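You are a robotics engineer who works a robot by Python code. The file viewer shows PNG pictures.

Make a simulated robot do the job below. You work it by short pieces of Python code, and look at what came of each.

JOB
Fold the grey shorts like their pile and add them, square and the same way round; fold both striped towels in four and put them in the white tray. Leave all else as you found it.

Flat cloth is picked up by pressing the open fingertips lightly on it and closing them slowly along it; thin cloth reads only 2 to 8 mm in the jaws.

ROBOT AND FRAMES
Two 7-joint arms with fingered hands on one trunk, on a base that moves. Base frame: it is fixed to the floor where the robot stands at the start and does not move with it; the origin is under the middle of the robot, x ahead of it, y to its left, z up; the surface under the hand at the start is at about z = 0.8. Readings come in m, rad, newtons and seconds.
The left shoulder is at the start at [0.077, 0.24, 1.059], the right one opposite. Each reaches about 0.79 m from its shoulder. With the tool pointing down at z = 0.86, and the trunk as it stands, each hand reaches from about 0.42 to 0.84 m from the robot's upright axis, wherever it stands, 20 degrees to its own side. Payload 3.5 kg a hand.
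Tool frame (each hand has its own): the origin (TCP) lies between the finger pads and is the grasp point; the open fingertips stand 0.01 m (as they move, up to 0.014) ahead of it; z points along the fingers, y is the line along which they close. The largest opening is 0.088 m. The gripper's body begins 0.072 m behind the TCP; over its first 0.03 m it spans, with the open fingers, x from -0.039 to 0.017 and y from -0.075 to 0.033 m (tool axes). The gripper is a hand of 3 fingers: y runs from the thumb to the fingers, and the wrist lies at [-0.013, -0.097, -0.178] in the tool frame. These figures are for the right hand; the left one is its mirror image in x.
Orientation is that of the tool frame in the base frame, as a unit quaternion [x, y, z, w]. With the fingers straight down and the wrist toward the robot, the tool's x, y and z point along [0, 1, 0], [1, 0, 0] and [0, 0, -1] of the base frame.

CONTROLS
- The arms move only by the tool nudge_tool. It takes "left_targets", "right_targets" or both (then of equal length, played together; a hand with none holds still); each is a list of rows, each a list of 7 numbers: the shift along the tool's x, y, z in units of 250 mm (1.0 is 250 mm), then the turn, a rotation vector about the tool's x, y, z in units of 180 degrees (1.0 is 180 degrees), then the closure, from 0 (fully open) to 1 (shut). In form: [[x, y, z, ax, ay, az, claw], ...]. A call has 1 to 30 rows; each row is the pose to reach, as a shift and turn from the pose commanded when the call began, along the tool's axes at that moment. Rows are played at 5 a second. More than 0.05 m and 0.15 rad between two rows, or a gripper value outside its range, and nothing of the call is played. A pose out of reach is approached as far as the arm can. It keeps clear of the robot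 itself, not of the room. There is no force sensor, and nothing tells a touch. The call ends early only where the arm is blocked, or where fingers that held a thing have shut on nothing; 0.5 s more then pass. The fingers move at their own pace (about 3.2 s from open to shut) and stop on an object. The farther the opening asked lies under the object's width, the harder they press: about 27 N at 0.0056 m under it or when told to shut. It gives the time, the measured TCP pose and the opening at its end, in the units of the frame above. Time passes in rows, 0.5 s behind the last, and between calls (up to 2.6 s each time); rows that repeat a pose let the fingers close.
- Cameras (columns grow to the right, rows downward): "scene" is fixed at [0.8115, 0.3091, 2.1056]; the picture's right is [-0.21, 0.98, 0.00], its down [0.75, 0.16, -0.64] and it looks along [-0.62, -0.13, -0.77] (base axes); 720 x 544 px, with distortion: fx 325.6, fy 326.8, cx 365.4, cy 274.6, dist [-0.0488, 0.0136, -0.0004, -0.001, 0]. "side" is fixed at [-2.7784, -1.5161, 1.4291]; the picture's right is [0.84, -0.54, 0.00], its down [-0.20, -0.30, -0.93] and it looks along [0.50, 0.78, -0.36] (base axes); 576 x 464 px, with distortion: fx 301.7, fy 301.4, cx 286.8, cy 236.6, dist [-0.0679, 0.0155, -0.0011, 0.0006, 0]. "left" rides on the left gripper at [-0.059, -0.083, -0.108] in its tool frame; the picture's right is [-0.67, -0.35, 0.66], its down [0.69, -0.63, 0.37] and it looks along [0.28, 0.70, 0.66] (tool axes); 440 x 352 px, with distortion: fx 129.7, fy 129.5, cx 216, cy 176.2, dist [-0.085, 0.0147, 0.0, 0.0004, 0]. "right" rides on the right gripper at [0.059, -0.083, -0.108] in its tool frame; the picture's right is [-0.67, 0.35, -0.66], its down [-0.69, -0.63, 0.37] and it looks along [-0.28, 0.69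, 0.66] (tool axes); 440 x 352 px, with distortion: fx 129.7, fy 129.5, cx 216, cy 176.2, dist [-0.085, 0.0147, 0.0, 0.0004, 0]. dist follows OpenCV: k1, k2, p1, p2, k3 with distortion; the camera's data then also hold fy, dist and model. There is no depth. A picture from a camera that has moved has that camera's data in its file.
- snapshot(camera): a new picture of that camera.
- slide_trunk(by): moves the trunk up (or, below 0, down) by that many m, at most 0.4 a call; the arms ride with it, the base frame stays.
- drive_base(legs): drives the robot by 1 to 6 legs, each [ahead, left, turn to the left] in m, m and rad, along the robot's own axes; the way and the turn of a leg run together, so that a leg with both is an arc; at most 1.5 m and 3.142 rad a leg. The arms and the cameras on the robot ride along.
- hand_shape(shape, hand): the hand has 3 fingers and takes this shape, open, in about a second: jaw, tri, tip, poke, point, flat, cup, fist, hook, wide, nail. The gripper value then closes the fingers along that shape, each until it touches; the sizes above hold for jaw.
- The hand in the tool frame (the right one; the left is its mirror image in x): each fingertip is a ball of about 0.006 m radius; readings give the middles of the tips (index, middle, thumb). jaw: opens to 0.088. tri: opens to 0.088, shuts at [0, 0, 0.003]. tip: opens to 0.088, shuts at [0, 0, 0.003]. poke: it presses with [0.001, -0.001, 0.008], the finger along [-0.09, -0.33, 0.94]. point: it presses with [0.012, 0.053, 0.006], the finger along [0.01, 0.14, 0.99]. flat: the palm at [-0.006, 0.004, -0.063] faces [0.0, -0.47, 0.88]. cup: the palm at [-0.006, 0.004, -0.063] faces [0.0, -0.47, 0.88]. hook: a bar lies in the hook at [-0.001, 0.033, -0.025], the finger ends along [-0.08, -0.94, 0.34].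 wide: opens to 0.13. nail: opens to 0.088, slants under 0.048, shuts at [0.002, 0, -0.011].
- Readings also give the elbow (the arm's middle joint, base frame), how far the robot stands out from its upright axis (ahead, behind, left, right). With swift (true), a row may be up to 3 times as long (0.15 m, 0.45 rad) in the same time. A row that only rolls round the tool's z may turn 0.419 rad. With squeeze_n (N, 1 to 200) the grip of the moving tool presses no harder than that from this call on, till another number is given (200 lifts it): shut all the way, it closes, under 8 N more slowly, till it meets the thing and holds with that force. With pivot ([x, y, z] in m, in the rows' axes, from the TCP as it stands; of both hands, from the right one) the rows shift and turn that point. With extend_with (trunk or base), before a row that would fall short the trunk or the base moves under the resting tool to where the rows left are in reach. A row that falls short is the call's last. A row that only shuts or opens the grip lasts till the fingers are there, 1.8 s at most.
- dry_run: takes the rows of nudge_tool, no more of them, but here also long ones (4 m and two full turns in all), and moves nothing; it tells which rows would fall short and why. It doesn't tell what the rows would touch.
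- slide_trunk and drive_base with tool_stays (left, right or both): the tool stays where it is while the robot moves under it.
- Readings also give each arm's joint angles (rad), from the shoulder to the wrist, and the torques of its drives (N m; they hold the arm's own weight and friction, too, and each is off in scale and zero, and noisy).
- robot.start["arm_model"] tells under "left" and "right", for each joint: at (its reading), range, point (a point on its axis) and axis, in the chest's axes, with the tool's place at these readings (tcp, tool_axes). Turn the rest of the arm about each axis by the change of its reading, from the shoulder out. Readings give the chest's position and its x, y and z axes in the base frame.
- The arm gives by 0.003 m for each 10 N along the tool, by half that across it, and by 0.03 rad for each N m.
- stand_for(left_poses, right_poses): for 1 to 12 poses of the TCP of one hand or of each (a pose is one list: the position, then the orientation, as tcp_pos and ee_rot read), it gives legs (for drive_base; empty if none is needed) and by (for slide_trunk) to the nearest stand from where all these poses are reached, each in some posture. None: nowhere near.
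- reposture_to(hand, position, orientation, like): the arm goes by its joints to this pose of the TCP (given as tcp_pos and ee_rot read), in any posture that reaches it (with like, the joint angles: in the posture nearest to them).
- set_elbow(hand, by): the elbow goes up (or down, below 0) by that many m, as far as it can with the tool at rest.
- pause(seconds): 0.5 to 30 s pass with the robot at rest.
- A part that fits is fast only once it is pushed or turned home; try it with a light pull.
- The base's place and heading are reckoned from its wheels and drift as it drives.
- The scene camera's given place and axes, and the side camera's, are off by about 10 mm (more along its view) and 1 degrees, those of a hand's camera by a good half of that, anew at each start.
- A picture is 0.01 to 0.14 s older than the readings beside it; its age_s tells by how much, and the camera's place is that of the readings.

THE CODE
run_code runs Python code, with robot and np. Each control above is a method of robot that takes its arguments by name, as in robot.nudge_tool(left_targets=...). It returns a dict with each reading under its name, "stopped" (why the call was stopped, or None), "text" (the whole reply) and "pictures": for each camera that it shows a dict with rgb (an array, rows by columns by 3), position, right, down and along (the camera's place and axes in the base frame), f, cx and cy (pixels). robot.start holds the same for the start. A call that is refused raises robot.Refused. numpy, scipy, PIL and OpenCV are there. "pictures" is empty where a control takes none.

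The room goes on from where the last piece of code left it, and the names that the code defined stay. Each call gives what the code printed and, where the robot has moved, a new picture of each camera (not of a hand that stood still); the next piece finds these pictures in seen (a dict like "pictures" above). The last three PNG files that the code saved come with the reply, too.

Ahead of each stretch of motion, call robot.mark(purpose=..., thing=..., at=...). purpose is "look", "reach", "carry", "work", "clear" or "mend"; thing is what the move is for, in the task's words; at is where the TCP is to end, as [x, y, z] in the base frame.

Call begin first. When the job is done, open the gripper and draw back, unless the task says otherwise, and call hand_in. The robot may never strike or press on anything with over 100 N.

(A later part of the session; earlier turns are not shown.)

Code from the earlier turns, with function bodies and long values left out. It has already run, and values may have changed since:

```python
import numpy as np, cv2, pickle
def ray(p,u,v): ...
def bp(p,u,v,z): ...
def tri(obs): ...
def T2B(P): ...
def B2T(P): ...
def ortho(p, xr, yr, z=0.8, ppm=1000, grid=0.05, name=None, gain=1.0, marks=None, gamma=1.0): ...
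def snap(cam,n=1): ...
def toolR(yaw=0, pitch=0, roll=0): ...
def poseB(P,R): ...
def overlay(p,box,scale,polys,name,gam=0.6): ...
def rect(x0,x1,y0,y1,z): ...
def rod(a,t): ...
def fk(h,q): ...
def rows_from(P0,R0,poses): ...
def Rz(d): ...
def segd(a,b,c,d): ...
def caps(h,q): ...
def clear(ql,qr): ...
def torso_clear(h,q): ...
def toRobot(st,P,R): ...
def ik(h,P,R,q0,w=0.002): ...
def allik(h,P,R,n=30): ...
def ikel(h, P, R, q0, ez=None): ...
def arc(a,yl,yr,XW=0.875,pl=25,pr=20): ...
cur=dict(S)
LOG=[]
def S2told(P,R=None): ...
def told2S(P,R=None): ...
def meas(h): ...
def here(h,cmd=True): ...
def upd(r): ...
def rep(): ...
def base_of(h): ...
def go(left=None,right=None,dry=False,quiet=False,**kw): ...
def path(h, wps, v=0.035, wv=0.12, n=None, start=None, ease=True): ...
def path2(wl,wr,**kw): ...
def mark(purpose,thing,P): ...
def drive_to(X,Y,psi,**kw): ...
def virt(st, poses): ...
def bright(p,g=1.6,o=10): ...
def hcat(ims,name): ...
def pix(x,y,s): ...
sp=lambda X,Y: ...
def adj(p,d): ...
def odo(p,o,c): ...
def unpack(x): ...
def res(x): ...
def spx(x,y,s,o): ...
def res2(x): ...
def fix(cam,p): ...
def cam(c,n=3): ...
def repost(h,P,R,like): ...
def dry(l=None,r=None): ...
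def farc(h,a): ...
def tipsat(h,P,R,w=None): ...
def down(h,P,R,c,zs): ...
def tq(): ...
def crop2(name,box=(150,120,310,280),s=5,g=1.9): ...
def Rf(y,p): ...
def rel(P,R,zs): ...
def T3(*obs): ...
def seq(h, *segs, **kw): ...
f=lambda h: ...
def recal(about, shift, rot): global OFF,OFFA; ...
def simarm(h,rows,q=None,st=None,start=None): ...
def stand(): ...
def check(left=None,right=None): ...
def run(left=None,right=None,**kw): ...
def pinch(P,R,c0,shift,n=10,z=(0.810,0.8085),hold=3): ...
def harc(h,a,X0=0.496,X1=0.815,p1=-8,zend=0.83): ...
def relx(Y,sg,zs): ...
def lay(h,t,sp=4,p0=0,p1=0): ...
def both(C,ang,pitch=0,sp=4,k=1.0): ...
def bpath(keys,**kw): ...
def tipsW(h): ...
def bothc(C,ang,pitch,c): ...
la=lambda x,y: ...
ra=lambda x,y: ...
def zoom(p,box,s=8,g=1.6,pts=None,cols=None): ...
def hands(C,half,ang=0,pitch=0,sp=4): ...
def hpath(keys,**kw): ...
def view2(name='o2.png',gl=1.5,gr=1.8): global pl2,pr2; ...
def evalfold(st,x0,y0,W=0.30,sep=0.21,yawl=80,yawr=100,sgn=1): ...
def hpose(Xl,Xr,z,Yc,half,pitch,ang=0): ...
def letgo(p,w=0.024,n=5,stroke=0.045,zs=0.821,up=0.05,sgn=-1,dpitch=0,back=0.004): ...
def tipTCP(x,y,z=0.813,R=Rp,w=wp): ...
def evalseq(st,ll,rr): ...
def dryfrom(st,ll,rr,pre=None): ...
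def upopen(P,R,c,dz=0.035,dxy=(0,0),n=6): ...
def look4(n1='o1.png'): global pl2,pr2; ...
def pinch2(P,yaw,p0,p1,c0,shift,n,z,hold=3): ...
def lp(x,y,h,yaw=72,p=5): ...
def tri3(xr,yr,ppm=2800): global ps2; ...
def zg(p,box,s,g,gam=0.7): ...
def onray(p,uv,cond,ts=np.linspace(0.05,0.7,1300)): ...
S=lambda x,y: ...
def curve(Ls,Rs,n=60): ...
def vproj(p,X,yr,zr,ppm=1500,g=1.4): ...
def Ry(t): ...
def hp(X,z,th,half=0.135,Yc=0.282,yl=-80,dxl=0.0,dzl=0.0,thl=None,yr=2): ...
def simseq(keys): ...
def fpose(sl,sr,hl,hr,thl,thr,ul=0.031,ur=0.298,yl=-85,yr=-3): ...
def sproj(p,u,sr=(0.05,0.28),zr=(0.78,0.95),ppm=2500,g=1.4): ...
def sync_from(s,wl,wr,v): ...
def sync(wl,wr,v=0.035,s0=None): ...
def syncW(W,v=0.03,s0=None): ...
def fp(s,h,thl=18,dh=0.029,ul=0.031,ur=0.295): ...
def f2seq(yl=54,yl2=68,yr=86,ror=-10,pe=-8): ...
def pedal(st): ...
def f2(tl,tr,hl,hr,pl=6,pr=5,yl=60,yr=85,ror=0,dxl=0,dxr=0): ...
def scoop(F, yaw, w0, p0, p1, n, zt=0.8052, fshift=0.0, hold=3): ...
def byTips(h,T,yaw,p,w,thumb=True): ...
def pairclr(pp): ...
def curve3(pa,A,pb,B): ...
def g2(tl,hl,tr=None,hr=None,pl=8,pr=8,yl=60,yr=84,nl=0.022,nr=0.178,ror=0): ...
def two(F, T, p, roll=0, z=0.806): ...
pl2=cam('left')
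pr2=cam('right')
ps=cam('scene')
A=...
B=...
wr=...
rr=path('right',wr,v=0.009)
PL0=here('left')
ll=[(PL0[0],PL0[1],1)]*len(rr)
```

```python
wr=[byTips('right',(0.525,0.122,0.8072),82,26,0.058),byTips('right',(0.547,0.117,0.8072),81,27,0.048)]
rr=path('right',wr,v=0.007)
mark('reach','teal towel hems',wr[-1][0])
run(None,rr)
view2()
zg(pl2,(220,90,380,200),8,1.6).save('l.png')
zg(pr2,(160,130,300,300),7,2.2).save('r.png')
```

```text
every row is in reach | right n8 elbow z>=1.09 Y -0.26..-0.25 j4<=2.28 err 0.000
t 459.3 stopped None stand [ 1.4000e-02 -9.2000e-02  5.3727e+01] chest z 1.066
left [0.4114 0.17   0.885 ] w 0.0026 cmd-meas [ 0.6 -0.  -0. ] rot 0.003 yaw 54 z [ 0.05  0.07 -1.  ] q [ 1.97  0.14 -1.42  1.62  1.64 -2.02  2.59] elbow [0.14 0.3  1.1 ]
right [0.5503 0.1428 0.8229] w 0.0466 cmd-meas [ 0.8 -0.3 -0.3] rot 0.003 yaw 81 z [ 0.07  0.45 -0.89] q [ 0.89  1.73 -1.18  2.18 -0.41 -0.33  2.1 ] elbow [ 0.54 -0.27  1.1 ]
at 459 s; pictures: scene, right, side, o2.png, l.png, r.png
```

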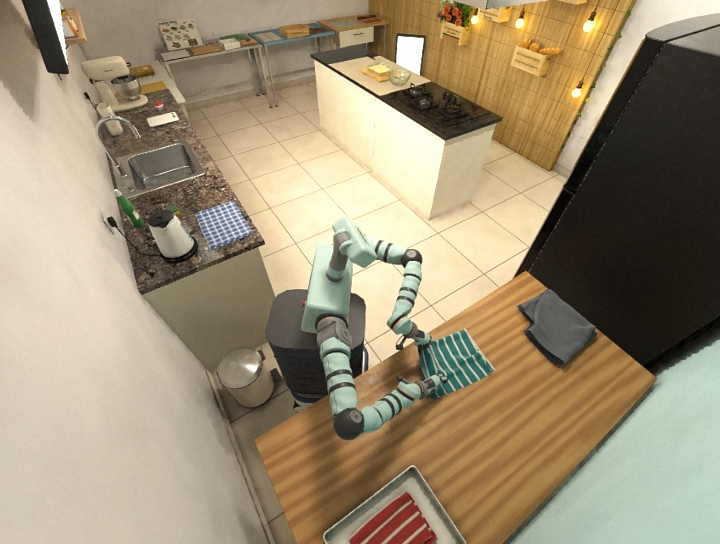

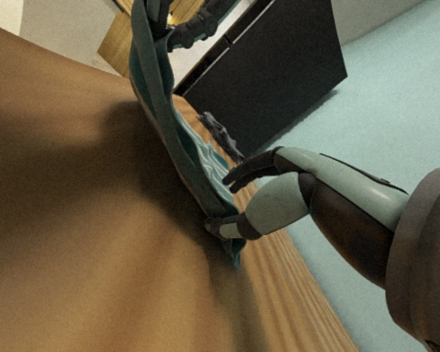

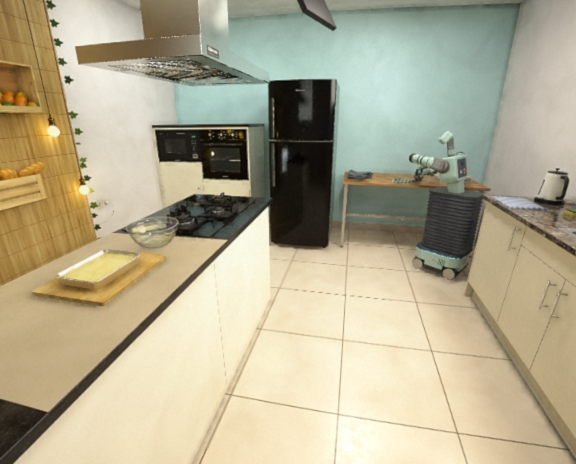

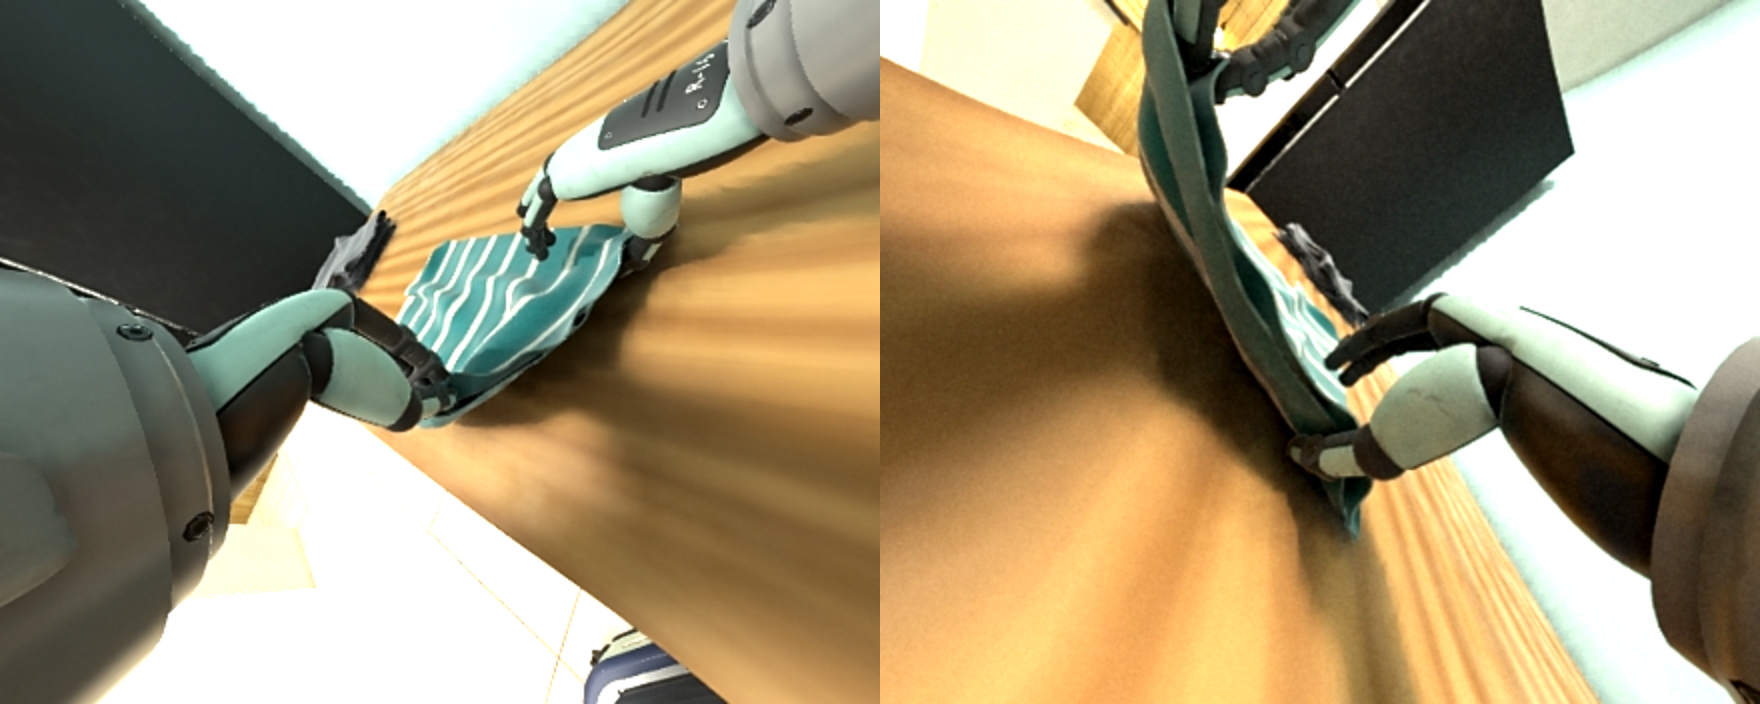

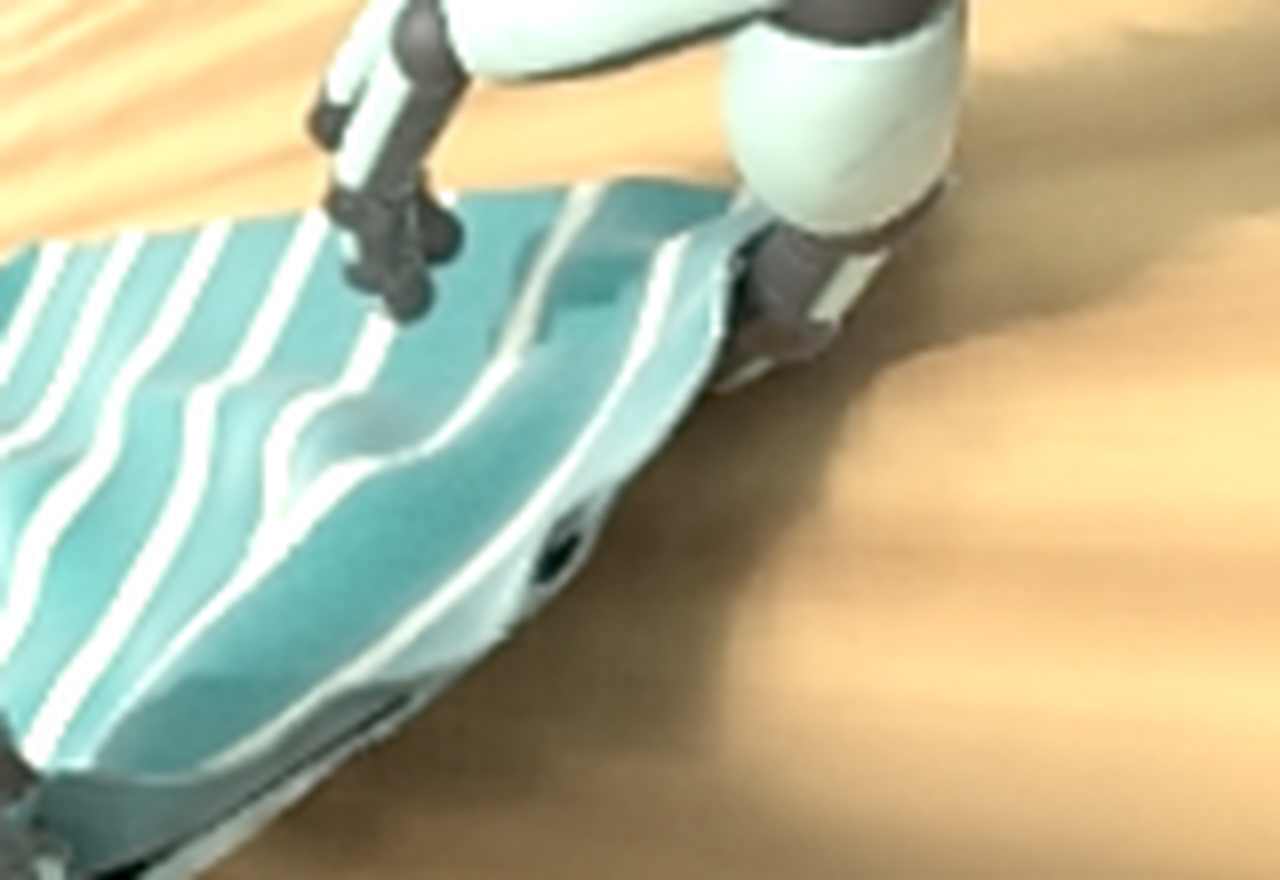

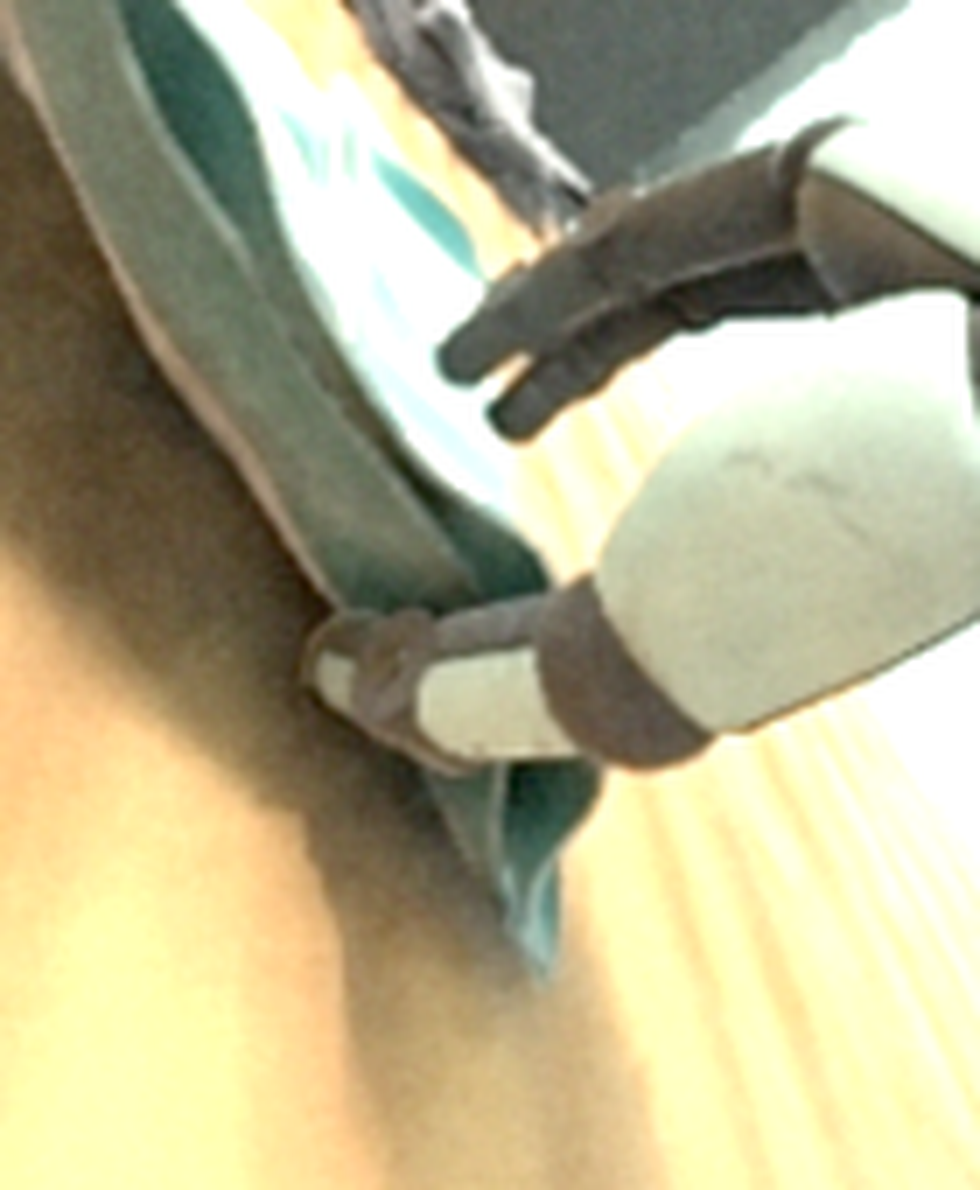

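```python
A=[(220+x/8-0.44,90+y/8-0.44) for x,y in [(620,490),(680,410),(715,340),(728,270),(770,220)]]
Bt=[(160+x/7-0.43,130+y/7-0.43) for x,y in [(280,215),(330,330),(400,455),(470,505),(545,570),(590,690),(600,790),(555,860),(540,930)]]
Bb=[(160+x/7-0.43,130+y/7-0.43) for x,y in [(160,130),(245,265),(330,390),(400,480),(470,580),(495,680),(500,770),(505,880)]]
curve3(pl2,A,pr2,Bt);print();curve3(pl2,A,pr2,Bb)
print(np.round(tipsat('right',*here('right',False)),4))
print(np.round(B2T(bp(pr2,160+545/7-.43,130+980/7-.43,0.803)),3))
# first stripe of the top layer, seen by left
for x,y in [(670,250),(640,340),(590,440),(520,520)]:
    print([np.round(B2T(bp(pl2,220+x/8-.44,90+y/8-.44,z)),3).tolist() for z in (0.815,0.822,0.83)])
for x,y in [(590,190),(545,270),(510,350)]:
    print([np.round(B2T(bp(pl2,220+x/8-.44,90+y/8-.44,z)),3).tolist() for z in (0.808,0.815,0.822)])
ps=cam('scene');hcat([ortho(pl2,(0.36,0.68),(0.03,0.47),z=0.812,ppm=1800,gain=1.3,grid=0.02),ortho(ps,(0.36,0.68),(0.03,0.47),z=0.806,ppm=1800,gain=1.3,grid=0.02)],'o.png')
```

```text
[0.4919 0.1184 0.8476] 1.08
[0.5092 0.1148 0.842 ] 0.15
[0.5233 0.1128 0.8399] 0.12
[0.5366 0.1129 0.8402] 0.12
[0.5465 0.1086 0.8391] 0.13

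[0.4966 0.1214 0.8403] 0.15
[0.5122 0.1163 0.838 ] 0.11
[0.527  0.1143 0.8354] 0.11
[0.5493 0.1175 0.8265] 0.04
[0.5775 0.1183 0.8075] 0.04
[[0.5501 0.1723 0.8329]
 [0.5636 0.1693 0.8332]
 [0.546  0.1196 0.808 ]]
[0.586 0.093 0.803]
[[0.567, 0.132, 0.815], [0.561, 0.13, 0.822], [0.553, 0.126, 0.83]]
[[0.546, 0.134, 0.815], [0.54, 0.131, 0.822], [0.534, 0.128, 0.83]]
[[0.524, 0.139, 0.815], [0.519, 0.136, 0.822], [0.514, 0.132, 0.83]]
[[0.507, 0.148, 0.815], [0.503, 0.144, 0.822], [0.498, 0.141, 0.83]]
[[0.596, 0.155, 0.808], [0.589, 0.151, 0.815], [0.581, 0.148, 0.822]]
[[0.575, 0.16, 0.808], [0.568, 0.157, 0.815], [0.562, 0.153, 0.822]]
[[0.554, 0.163, 0.808], [0.548, 0.159, 0.815], [0.542, 0.155, 0.822]]
at 459 s; pictures: o.png
```

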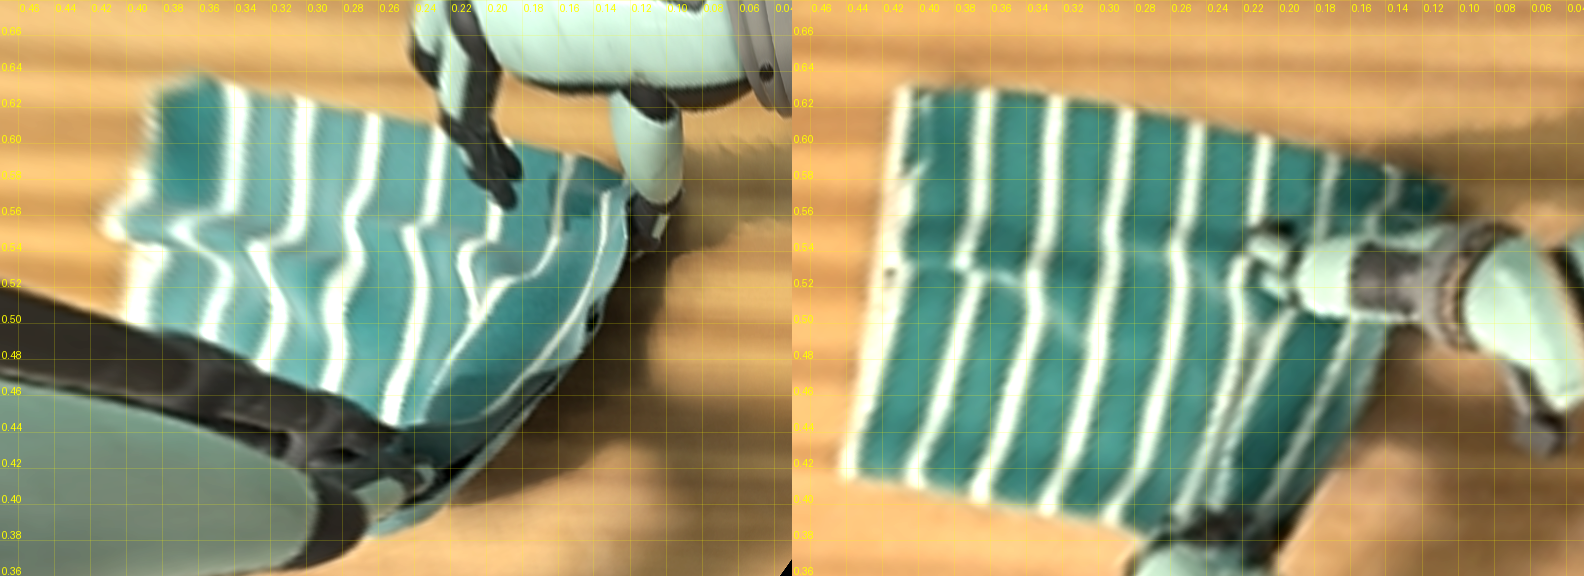

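```python
n=10;rr=[]
for i in range(1,n+1):
    t=i/n
    rr.append(byTips('right',(0.547+0.001*t,0.117+0.006*t,0.8072+0.005*t),81,27+3*min(1,2*t),0.048*(1-t)))
rr+= [rr[-1]]*2
mark('reach','teal towel hems',rr[-1][0])
run(None,rr)
view2()
zg(pl2,(220,90,380,200),8,1.6).save('l.png')
zg(pr2,(160,130,300,300),7,2.2).save('r.png')
```

```text
every row is in reach | right n12 elbow z>=1.09 Y -0.28..-0.27 j4<=2.21 err 0.000
t 462.2 stopped None stand [ 1.5000e-02 -9.2000e-02  5.3727e+01] chest z 1.066
left [0.4116 0.17   0.8849] w 0.0026 cmd-meas [0.4 0.  0.1] rot 0.003 yaw 54 z [ 0.05  0.07 -1.  ] q [ 1.97  0.14 -1.42  1.62  1.64 -2.02  2.59] elbow [0.14 0.3  1.1 ]
right [0.5481 0.1281 0.817 ] w 0.0 cmd-meas [ 0.6 -0.9 -0.1] rot 0.002 yaw 81 z [ 0.08  0.49 -0.87] q [ 0.67  1.74 -1.02  2.2  -0.72 -0.38  2.39] elbow [ 0.54 -0.28  1.09]
at 463 s; pictures: scene, right, side, o2.png, l.png, r.png
```

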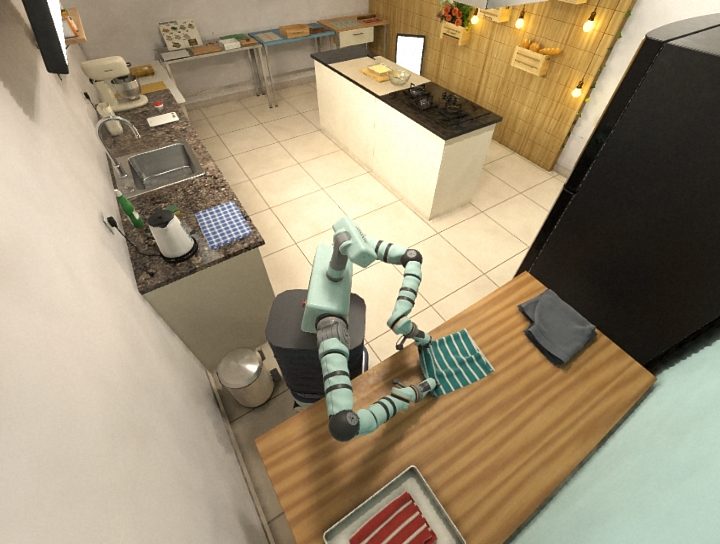

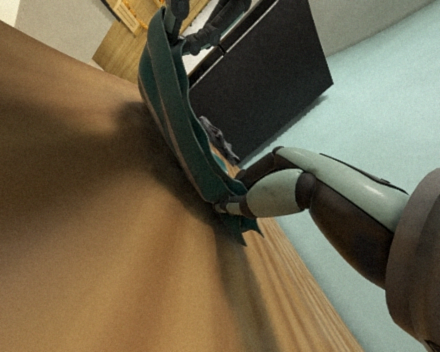

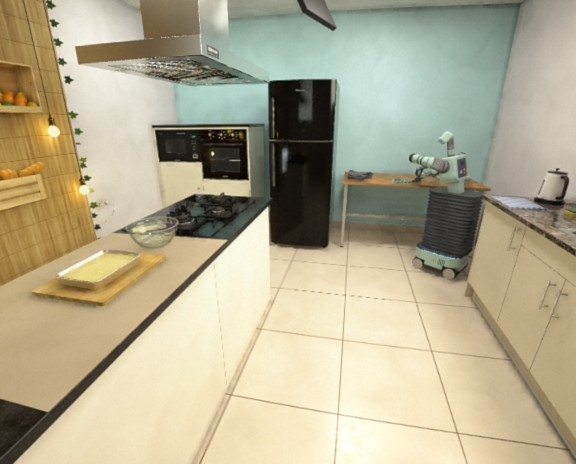

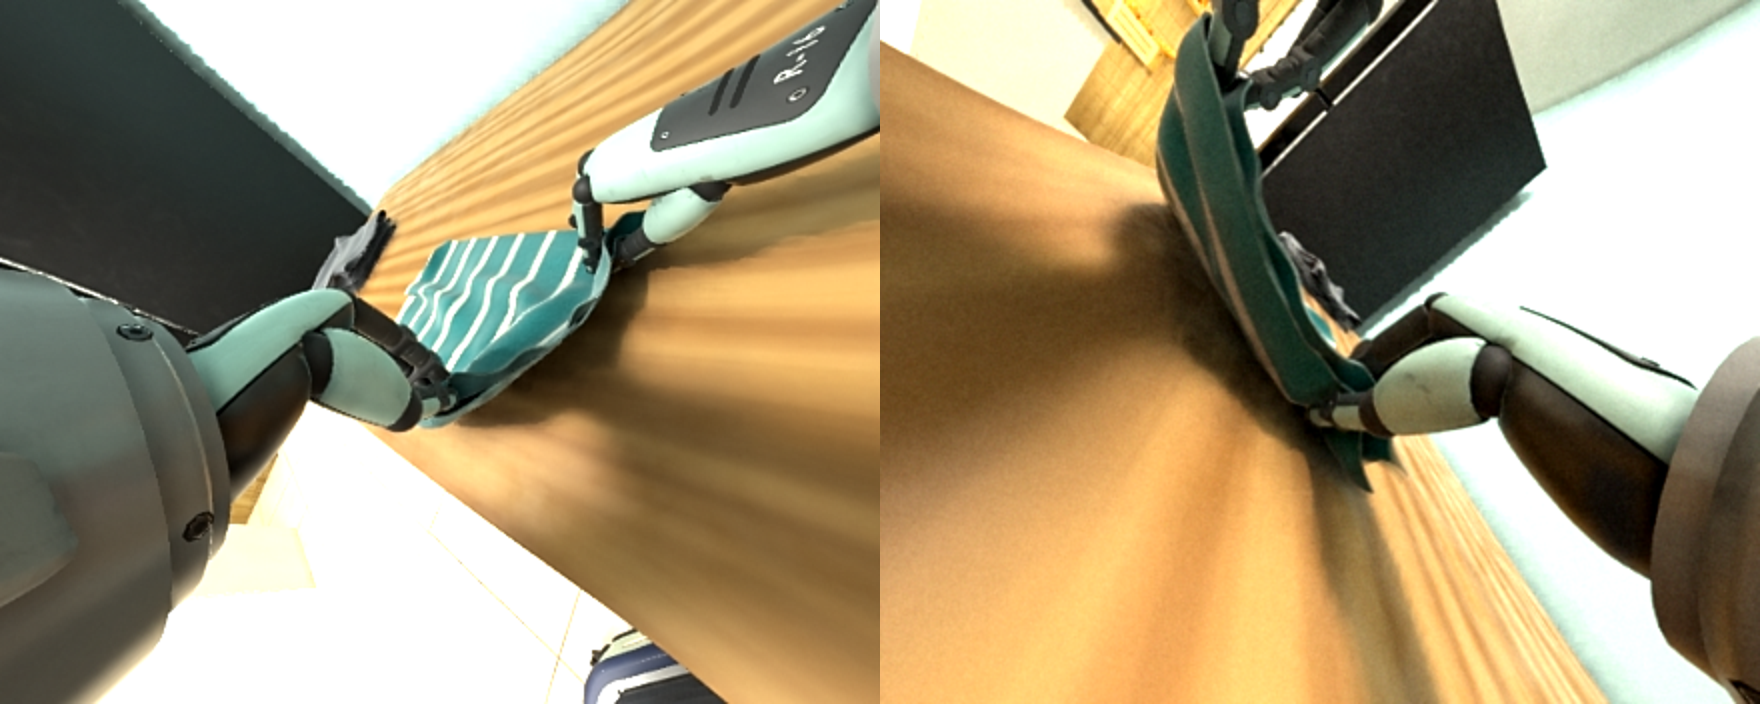

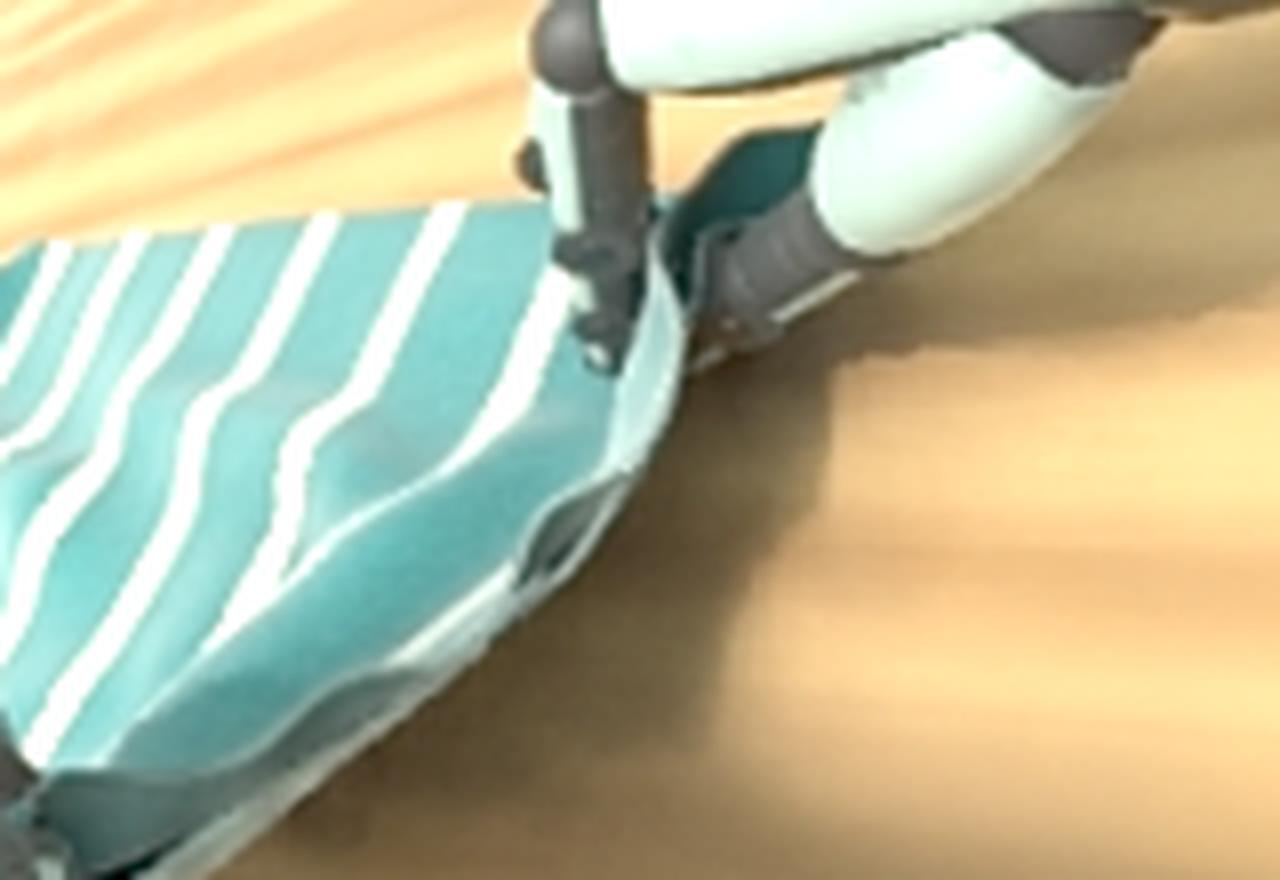

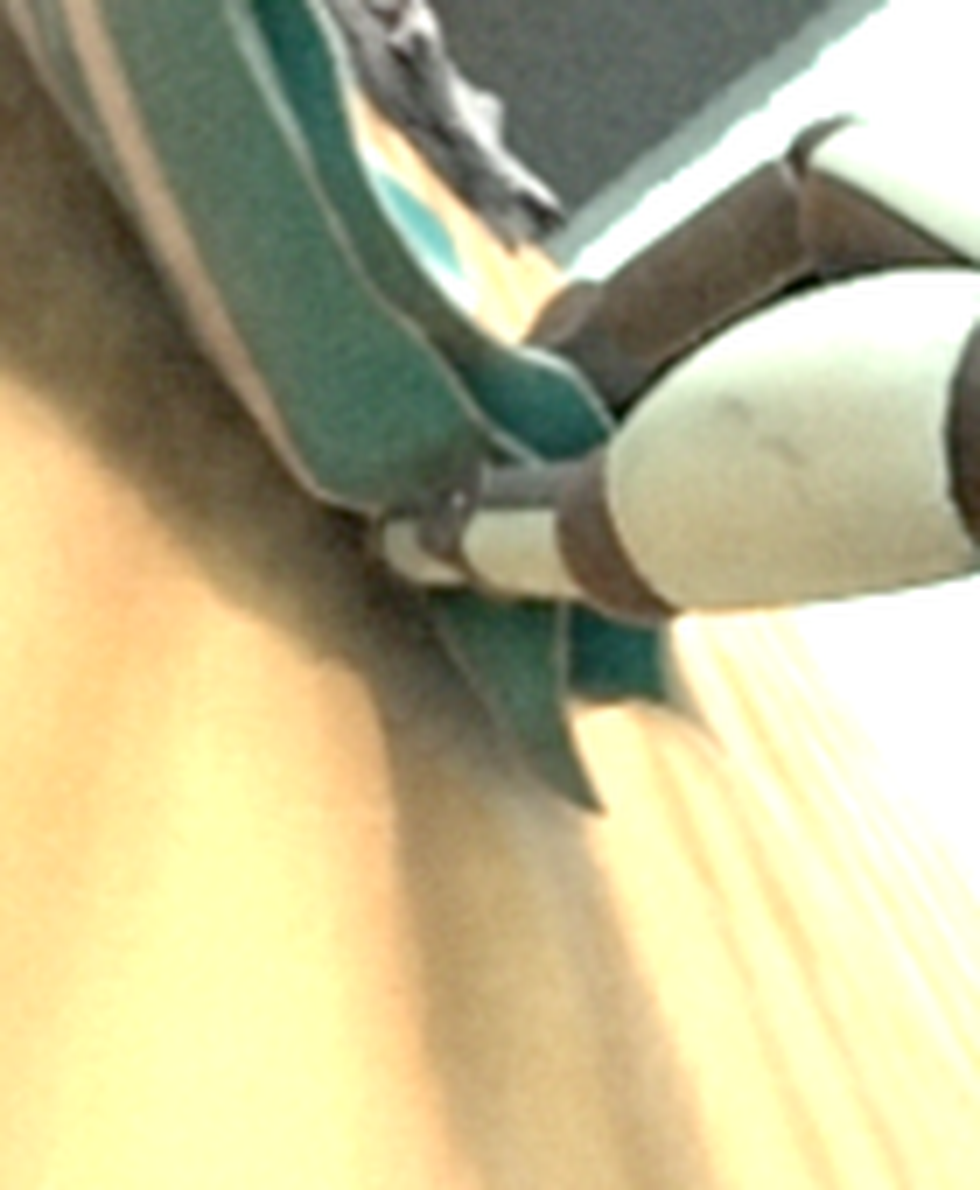

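```python
print(cur['right_width'],cur['right_fingertips'],cur['left_width'],cur['left_fingertips'])
r=robot.snapshot(camera='right');print(r['text'][:1500]); print({k:v for k,v in r.items() if k not in('pictures','text')})
print(LOG[-3:] if isinstance(LOG,list) and len(str(LOG[-3:]))<3000 else type(LOG))
```

```text
0.0 [[0.0062, 0.005, 0.0038], [-0.0097, 0.0019, 0.0046], [0.0001, -0.0075, 0.0042]] 0.0026 [[-0.0045, 0.0075, 0.0032], [0.0087, 0.0052, 0.0027], [-0.0012, -0.0053, 0.001]]
taken
{'stopped': None, 'taken': ''}
<class 'list'>
at 463 s; pictures: none, as the robot has not moved
```

```python
E=np.array([0.420,0.430,0.805]);A2=82
W=[g2(-0.250,0.080,-0.266,0.028,pl=5,pr=26,yl=55,yr=81,nl=0.026,nr=0.173),g2(-0.232,0.082,-0.240,0.055,pl=6,pr=20,yl=56,yr=82,nl=0.022,nr=0.178)]
pp=syncW(W,v=0.014);print(len(pp['left']),pairclr(pp))
mark('work','teal towel, second fold',W[-1][1][0])
run(pp['left'],pp['right'])
print(cur['right_fingertips'])
view2()
zg(pl2,(200,70,380,220),7,1.5).save('l.png')
zg(pr2,(130,110,310,300),6,2.2).save('r.png')
```

```text
5 0.050887004476167584
every row is in reach | left n5 elbow z>=1.10 Y 0.30..0.31 j4<=1.65 err 0.000 | right n5 elbow z>=1.09 Y -0.28..-0.24 j4<=2.20 err 0.000
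t 464.0 stopped None stand [ 1.4000e-02 -9.1000e-02  5.3722e+01] chest z 1.066
left [0.4089 0.198  0.8868] w 0.0026 cmd-meas [ 0.6 -0.8  0.2] rot 0.006 yaw 56 z [ 0.05  0.08 -0.99] q [ 1.96  0.2  -1.43  1.64  1.62 -2.02  2.58] elbow [0.13 0.31 1.1 ]
right [0.5624 0.168  0.8601] w 0.0 cmd-meas [ 0.4 -0.5 -0.1] rot 0.003 yaw 82 z [ 0.05  0.34 -0.94] q [ 1.55  1.73 -1.68  2.13  0.48 -0.25  1.32] elbow [ 0.54 -0.24  1.13]
[[0.0049, 0.0043, 0.0043], [-0.0093, 0.0014, 0.0039], [0.0005, -0.0049, 0.0029]]
at 464 s; pictures: scene, right, left, side, o2.png, l.png, r.png
```

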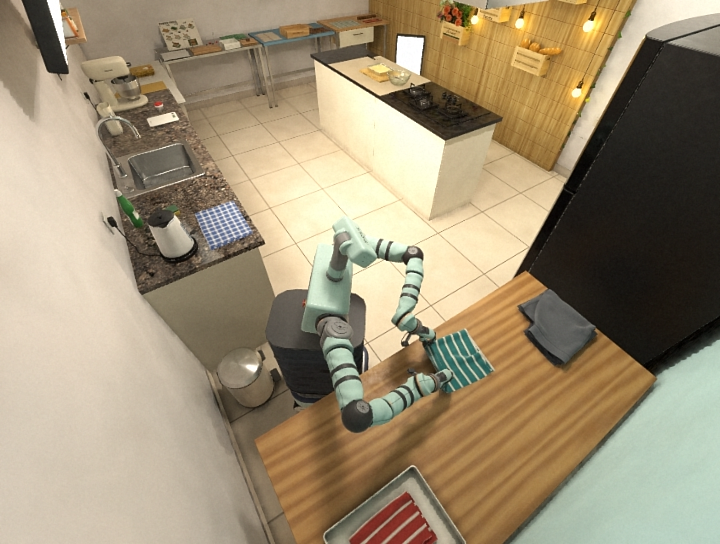

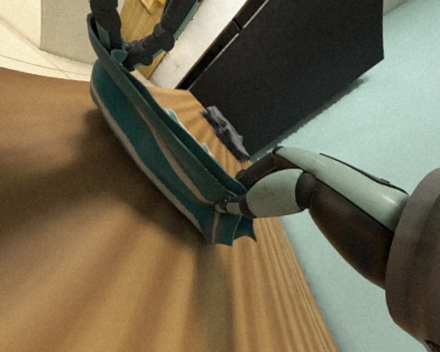

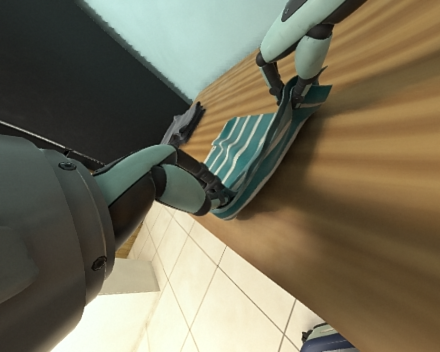

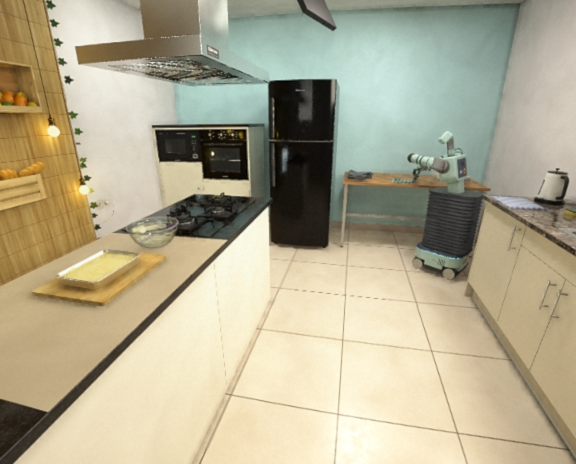

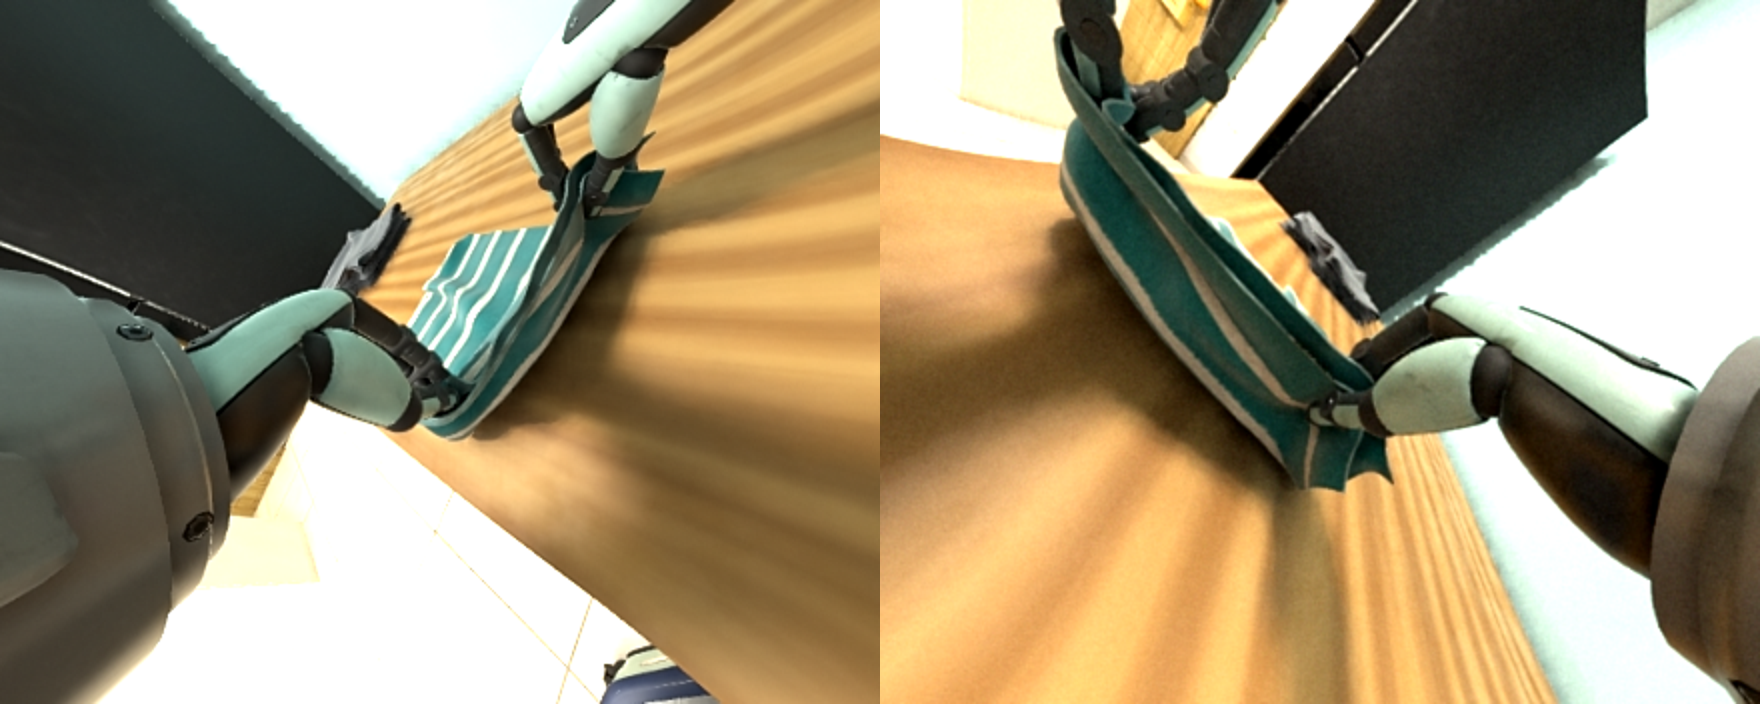

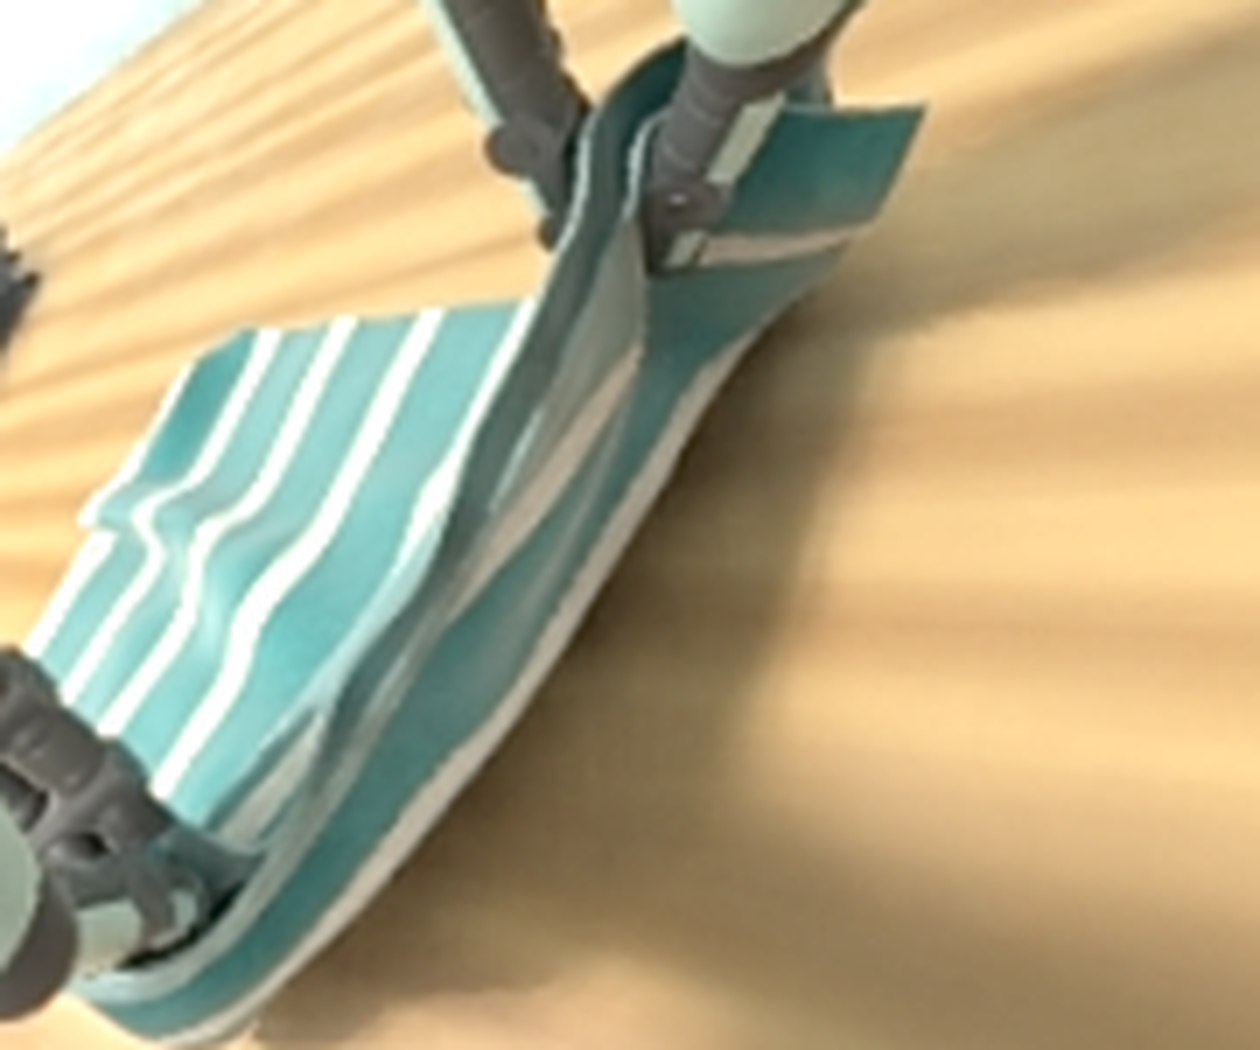

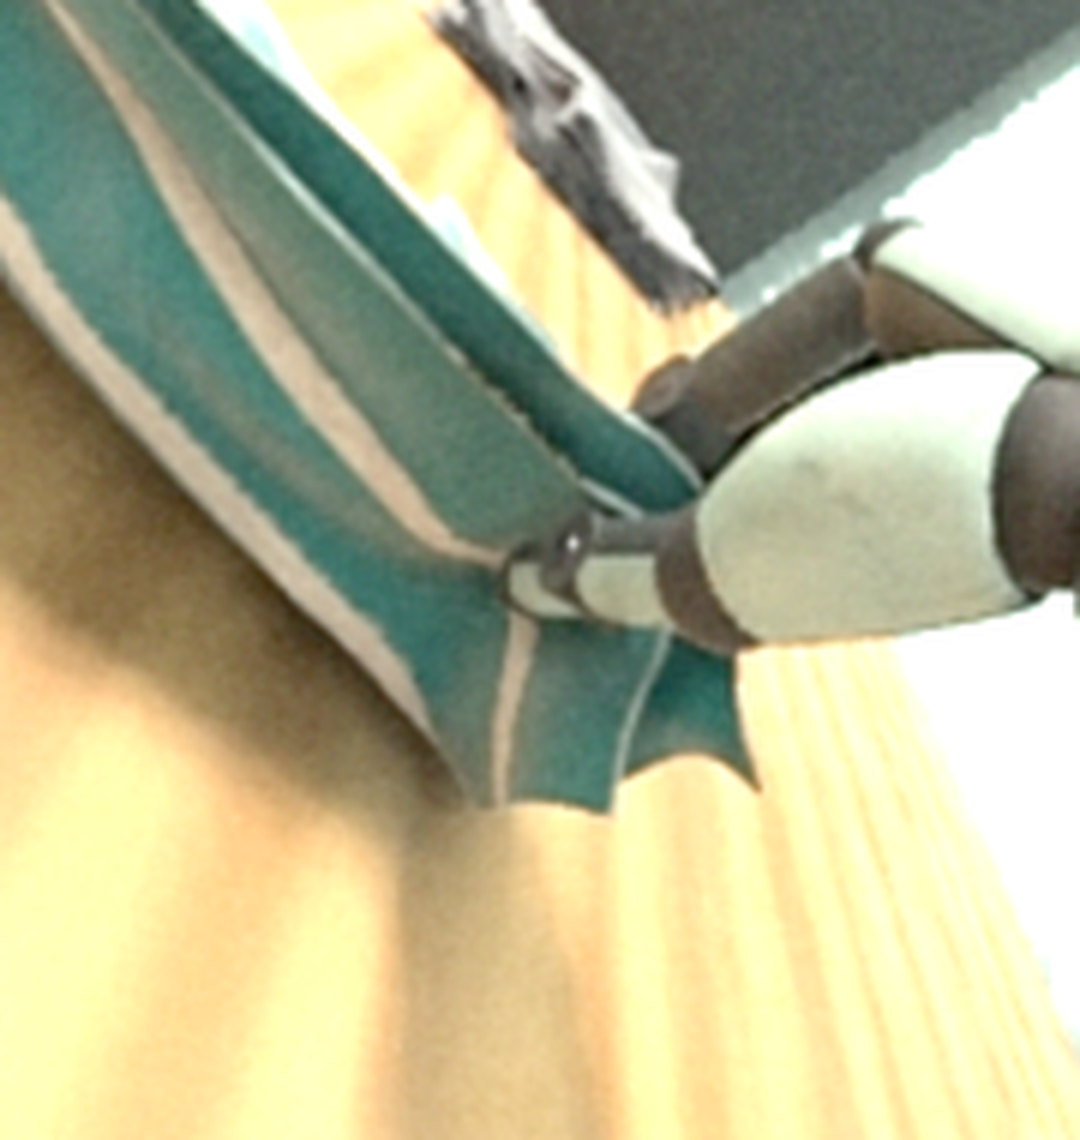

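```python
W=[g2(-0.203,0.098,-0.207,0.086,pl=7,pr=16,yl=58,yr=83,nl=0.019,nr=0.180),
   g2(-0.165,0.124,-0.170,0.114,pl=8,pr=12,yl=60,yr=84,nl=0.017,nr=0.181),
   g2(-0.125,0.121,-0.131,0.111,pl=7,pr=8,yl=62,yr=84,nl=0.016,nr=0.181),
   g2(-0.086,0.094,-0.094,0.087,pl=5,pr=5,yl=63,yr=85,nl=0.016,nr=0.181,ror=-2),
   g2(-0.056,0.063,-0.066,0.059,pl=2,pr=2,yl=64,yr=85,nl=0.016,nr=0.181,ror=-3)]
pp=syncW(W,v=0.016);print(len(pp['left']),pairclr(pp))
Wn=[g2(-0.036,0.036,-0.046,0.035,pl=-3,pr=-3,yl=65,yr=85,nl=0.016,nr=0.181,ror=-4),g2(-0.022,0.022,-0.033,0.022,pl=-8,pr=-8,yl=66,yr=85,nl=0.016,nr=0.181,ror=-4)]
p2=syncW(Wn,v=0.01,s0=pp)
for h in p2: p2[h]=p2[h]+letgo(p2[h][-1],w=0.03,stroke=0.04,zs=0.8245,sgn=1,dpitch=16)
print(pairclr(p2));check(p2['left'],p2['right'])
```

```text
16 0.02608832772035935
0.006604897655391295
every row is in reach | left n35 elbow z>=1.03 Y 0.31..0.36 j4<=1.64 err 0.000 | right n35 elbow z>=1.07 Y -0.23..0.05 j4<=2.13 err 0.000
at 464 s; pictures: scene, side
```

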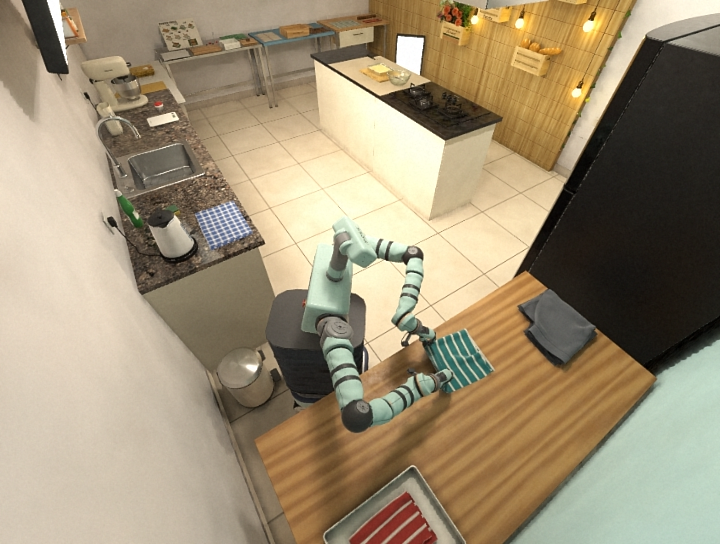

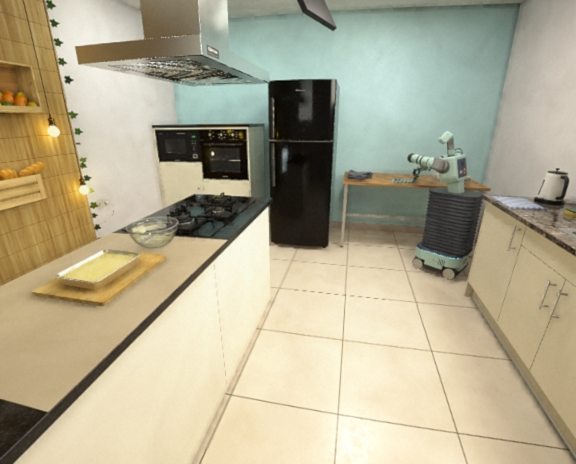

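```python
def plan2(yl,yr,ror):
    f=lambda a,b,t:a+(b-a)*t
    W=[g2(-0.203,0.098,-0.207,0.086,pl=7,pr=16,yl=f(56,yl,.2),yr=f(82,yr,.2),nl=0.019,nr=0.180),
       g2(-0.165,0.124,-0.170,0.114,pl=8,pr=12,yl=f(56,yl,.4),yr=f(82,yr,.4),nl=0.017,nr=0.181),
       g2(-0.125,0.121,-0.131,0.111,pl=7,pr=8,yl=f(56,yl,.6),yr=f(82,yr,.6),nl=0.016,nr=0.181,ror=ror*.2),
       g2(-0.086,0.094,-0.094,0.087,pl=5,pr=5,yl=f(56,yl,.8),yr=f(82,yr,.8),nl=0.016,nr=0.181,ror=ror*.5),
       g2(-0.056,0.063,-0.066,0.059,pl=2,pr=2,yl=yl,yr=yr,nl=0.016,nr=0.181,ror=ror*.8)]
    pp=syncW(W,v=0.016)
    Wn=[g2(-0.036,0.036,-0.046,0.035,pl=-3,pr=-3,yl=yl,yr=yr,nl=0.016,nr=0.181,ror=ror),g2(-0.022,0.022,-0.033,0.022,pl=-8,pr=-8,yl=yl,yr=yr,nl=0.016,nr=0.181,ror=ror)]
    p2=syncW(Wn,v=0.01,s0=pp)
    for h in p2: p2[h]=p2[h]+letgo(p2[h][-1],w=0.03,stroke=0.04,zs=0.8245,sgn=1,dpitch=16)
    return W,pp,p2
for yl,yr,ror in [(60,85,-4),(64,88,-4),(64,85,-8),(64,85,4),(60,88,0),(64,90,0),(68,92,0)]:
    W,pp,p2=plan2(yl,yr,ror)
    print(yl,yr,ror,np.round([clear(a[0],b[0]) for a,b in zip(simarm('left',p2['left']),simarm('right',p2['right']))][::3],3))
```

```text
60 85 -4 [0.049 0.045 0.045 0.042 0.037 0.033 0.029 0.024 0.023 0.024 0.017 0.013]
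64 88 -4 [0.049 0.044 0.044 0.04  0.035 0.031 0.027 0.022 0.021 0.022 0.015 0.011]
64 85 -8 [0.049 0.043 0.042 0.035 0.027 0.021 0.016 0.011 0.011 0.013 0.007 0.004]
64 85 4 [0.049 0.043 0.042 0.041 0.039 0.037 0.036 0.033 0.032 0.031 0.024 0.02 ]
60 88 0 [0.049 0.046 0.047 0.047 0.045 0.043 0.04  0.035 0.034 0.034 0.025 0.02 ]
64 90 0 [0.049 0.045 0.046 0.044 0.042 0.039 0.037 0.032 0.031 0.031 0.022 0.018]
68 92 0 [0.049 0.044 0.044 0.042 0.038 0.036 0.033 0.029 0.028 0.028 0.02  0.016]
at 464 s; pictures: none, as the robot has not moved
```

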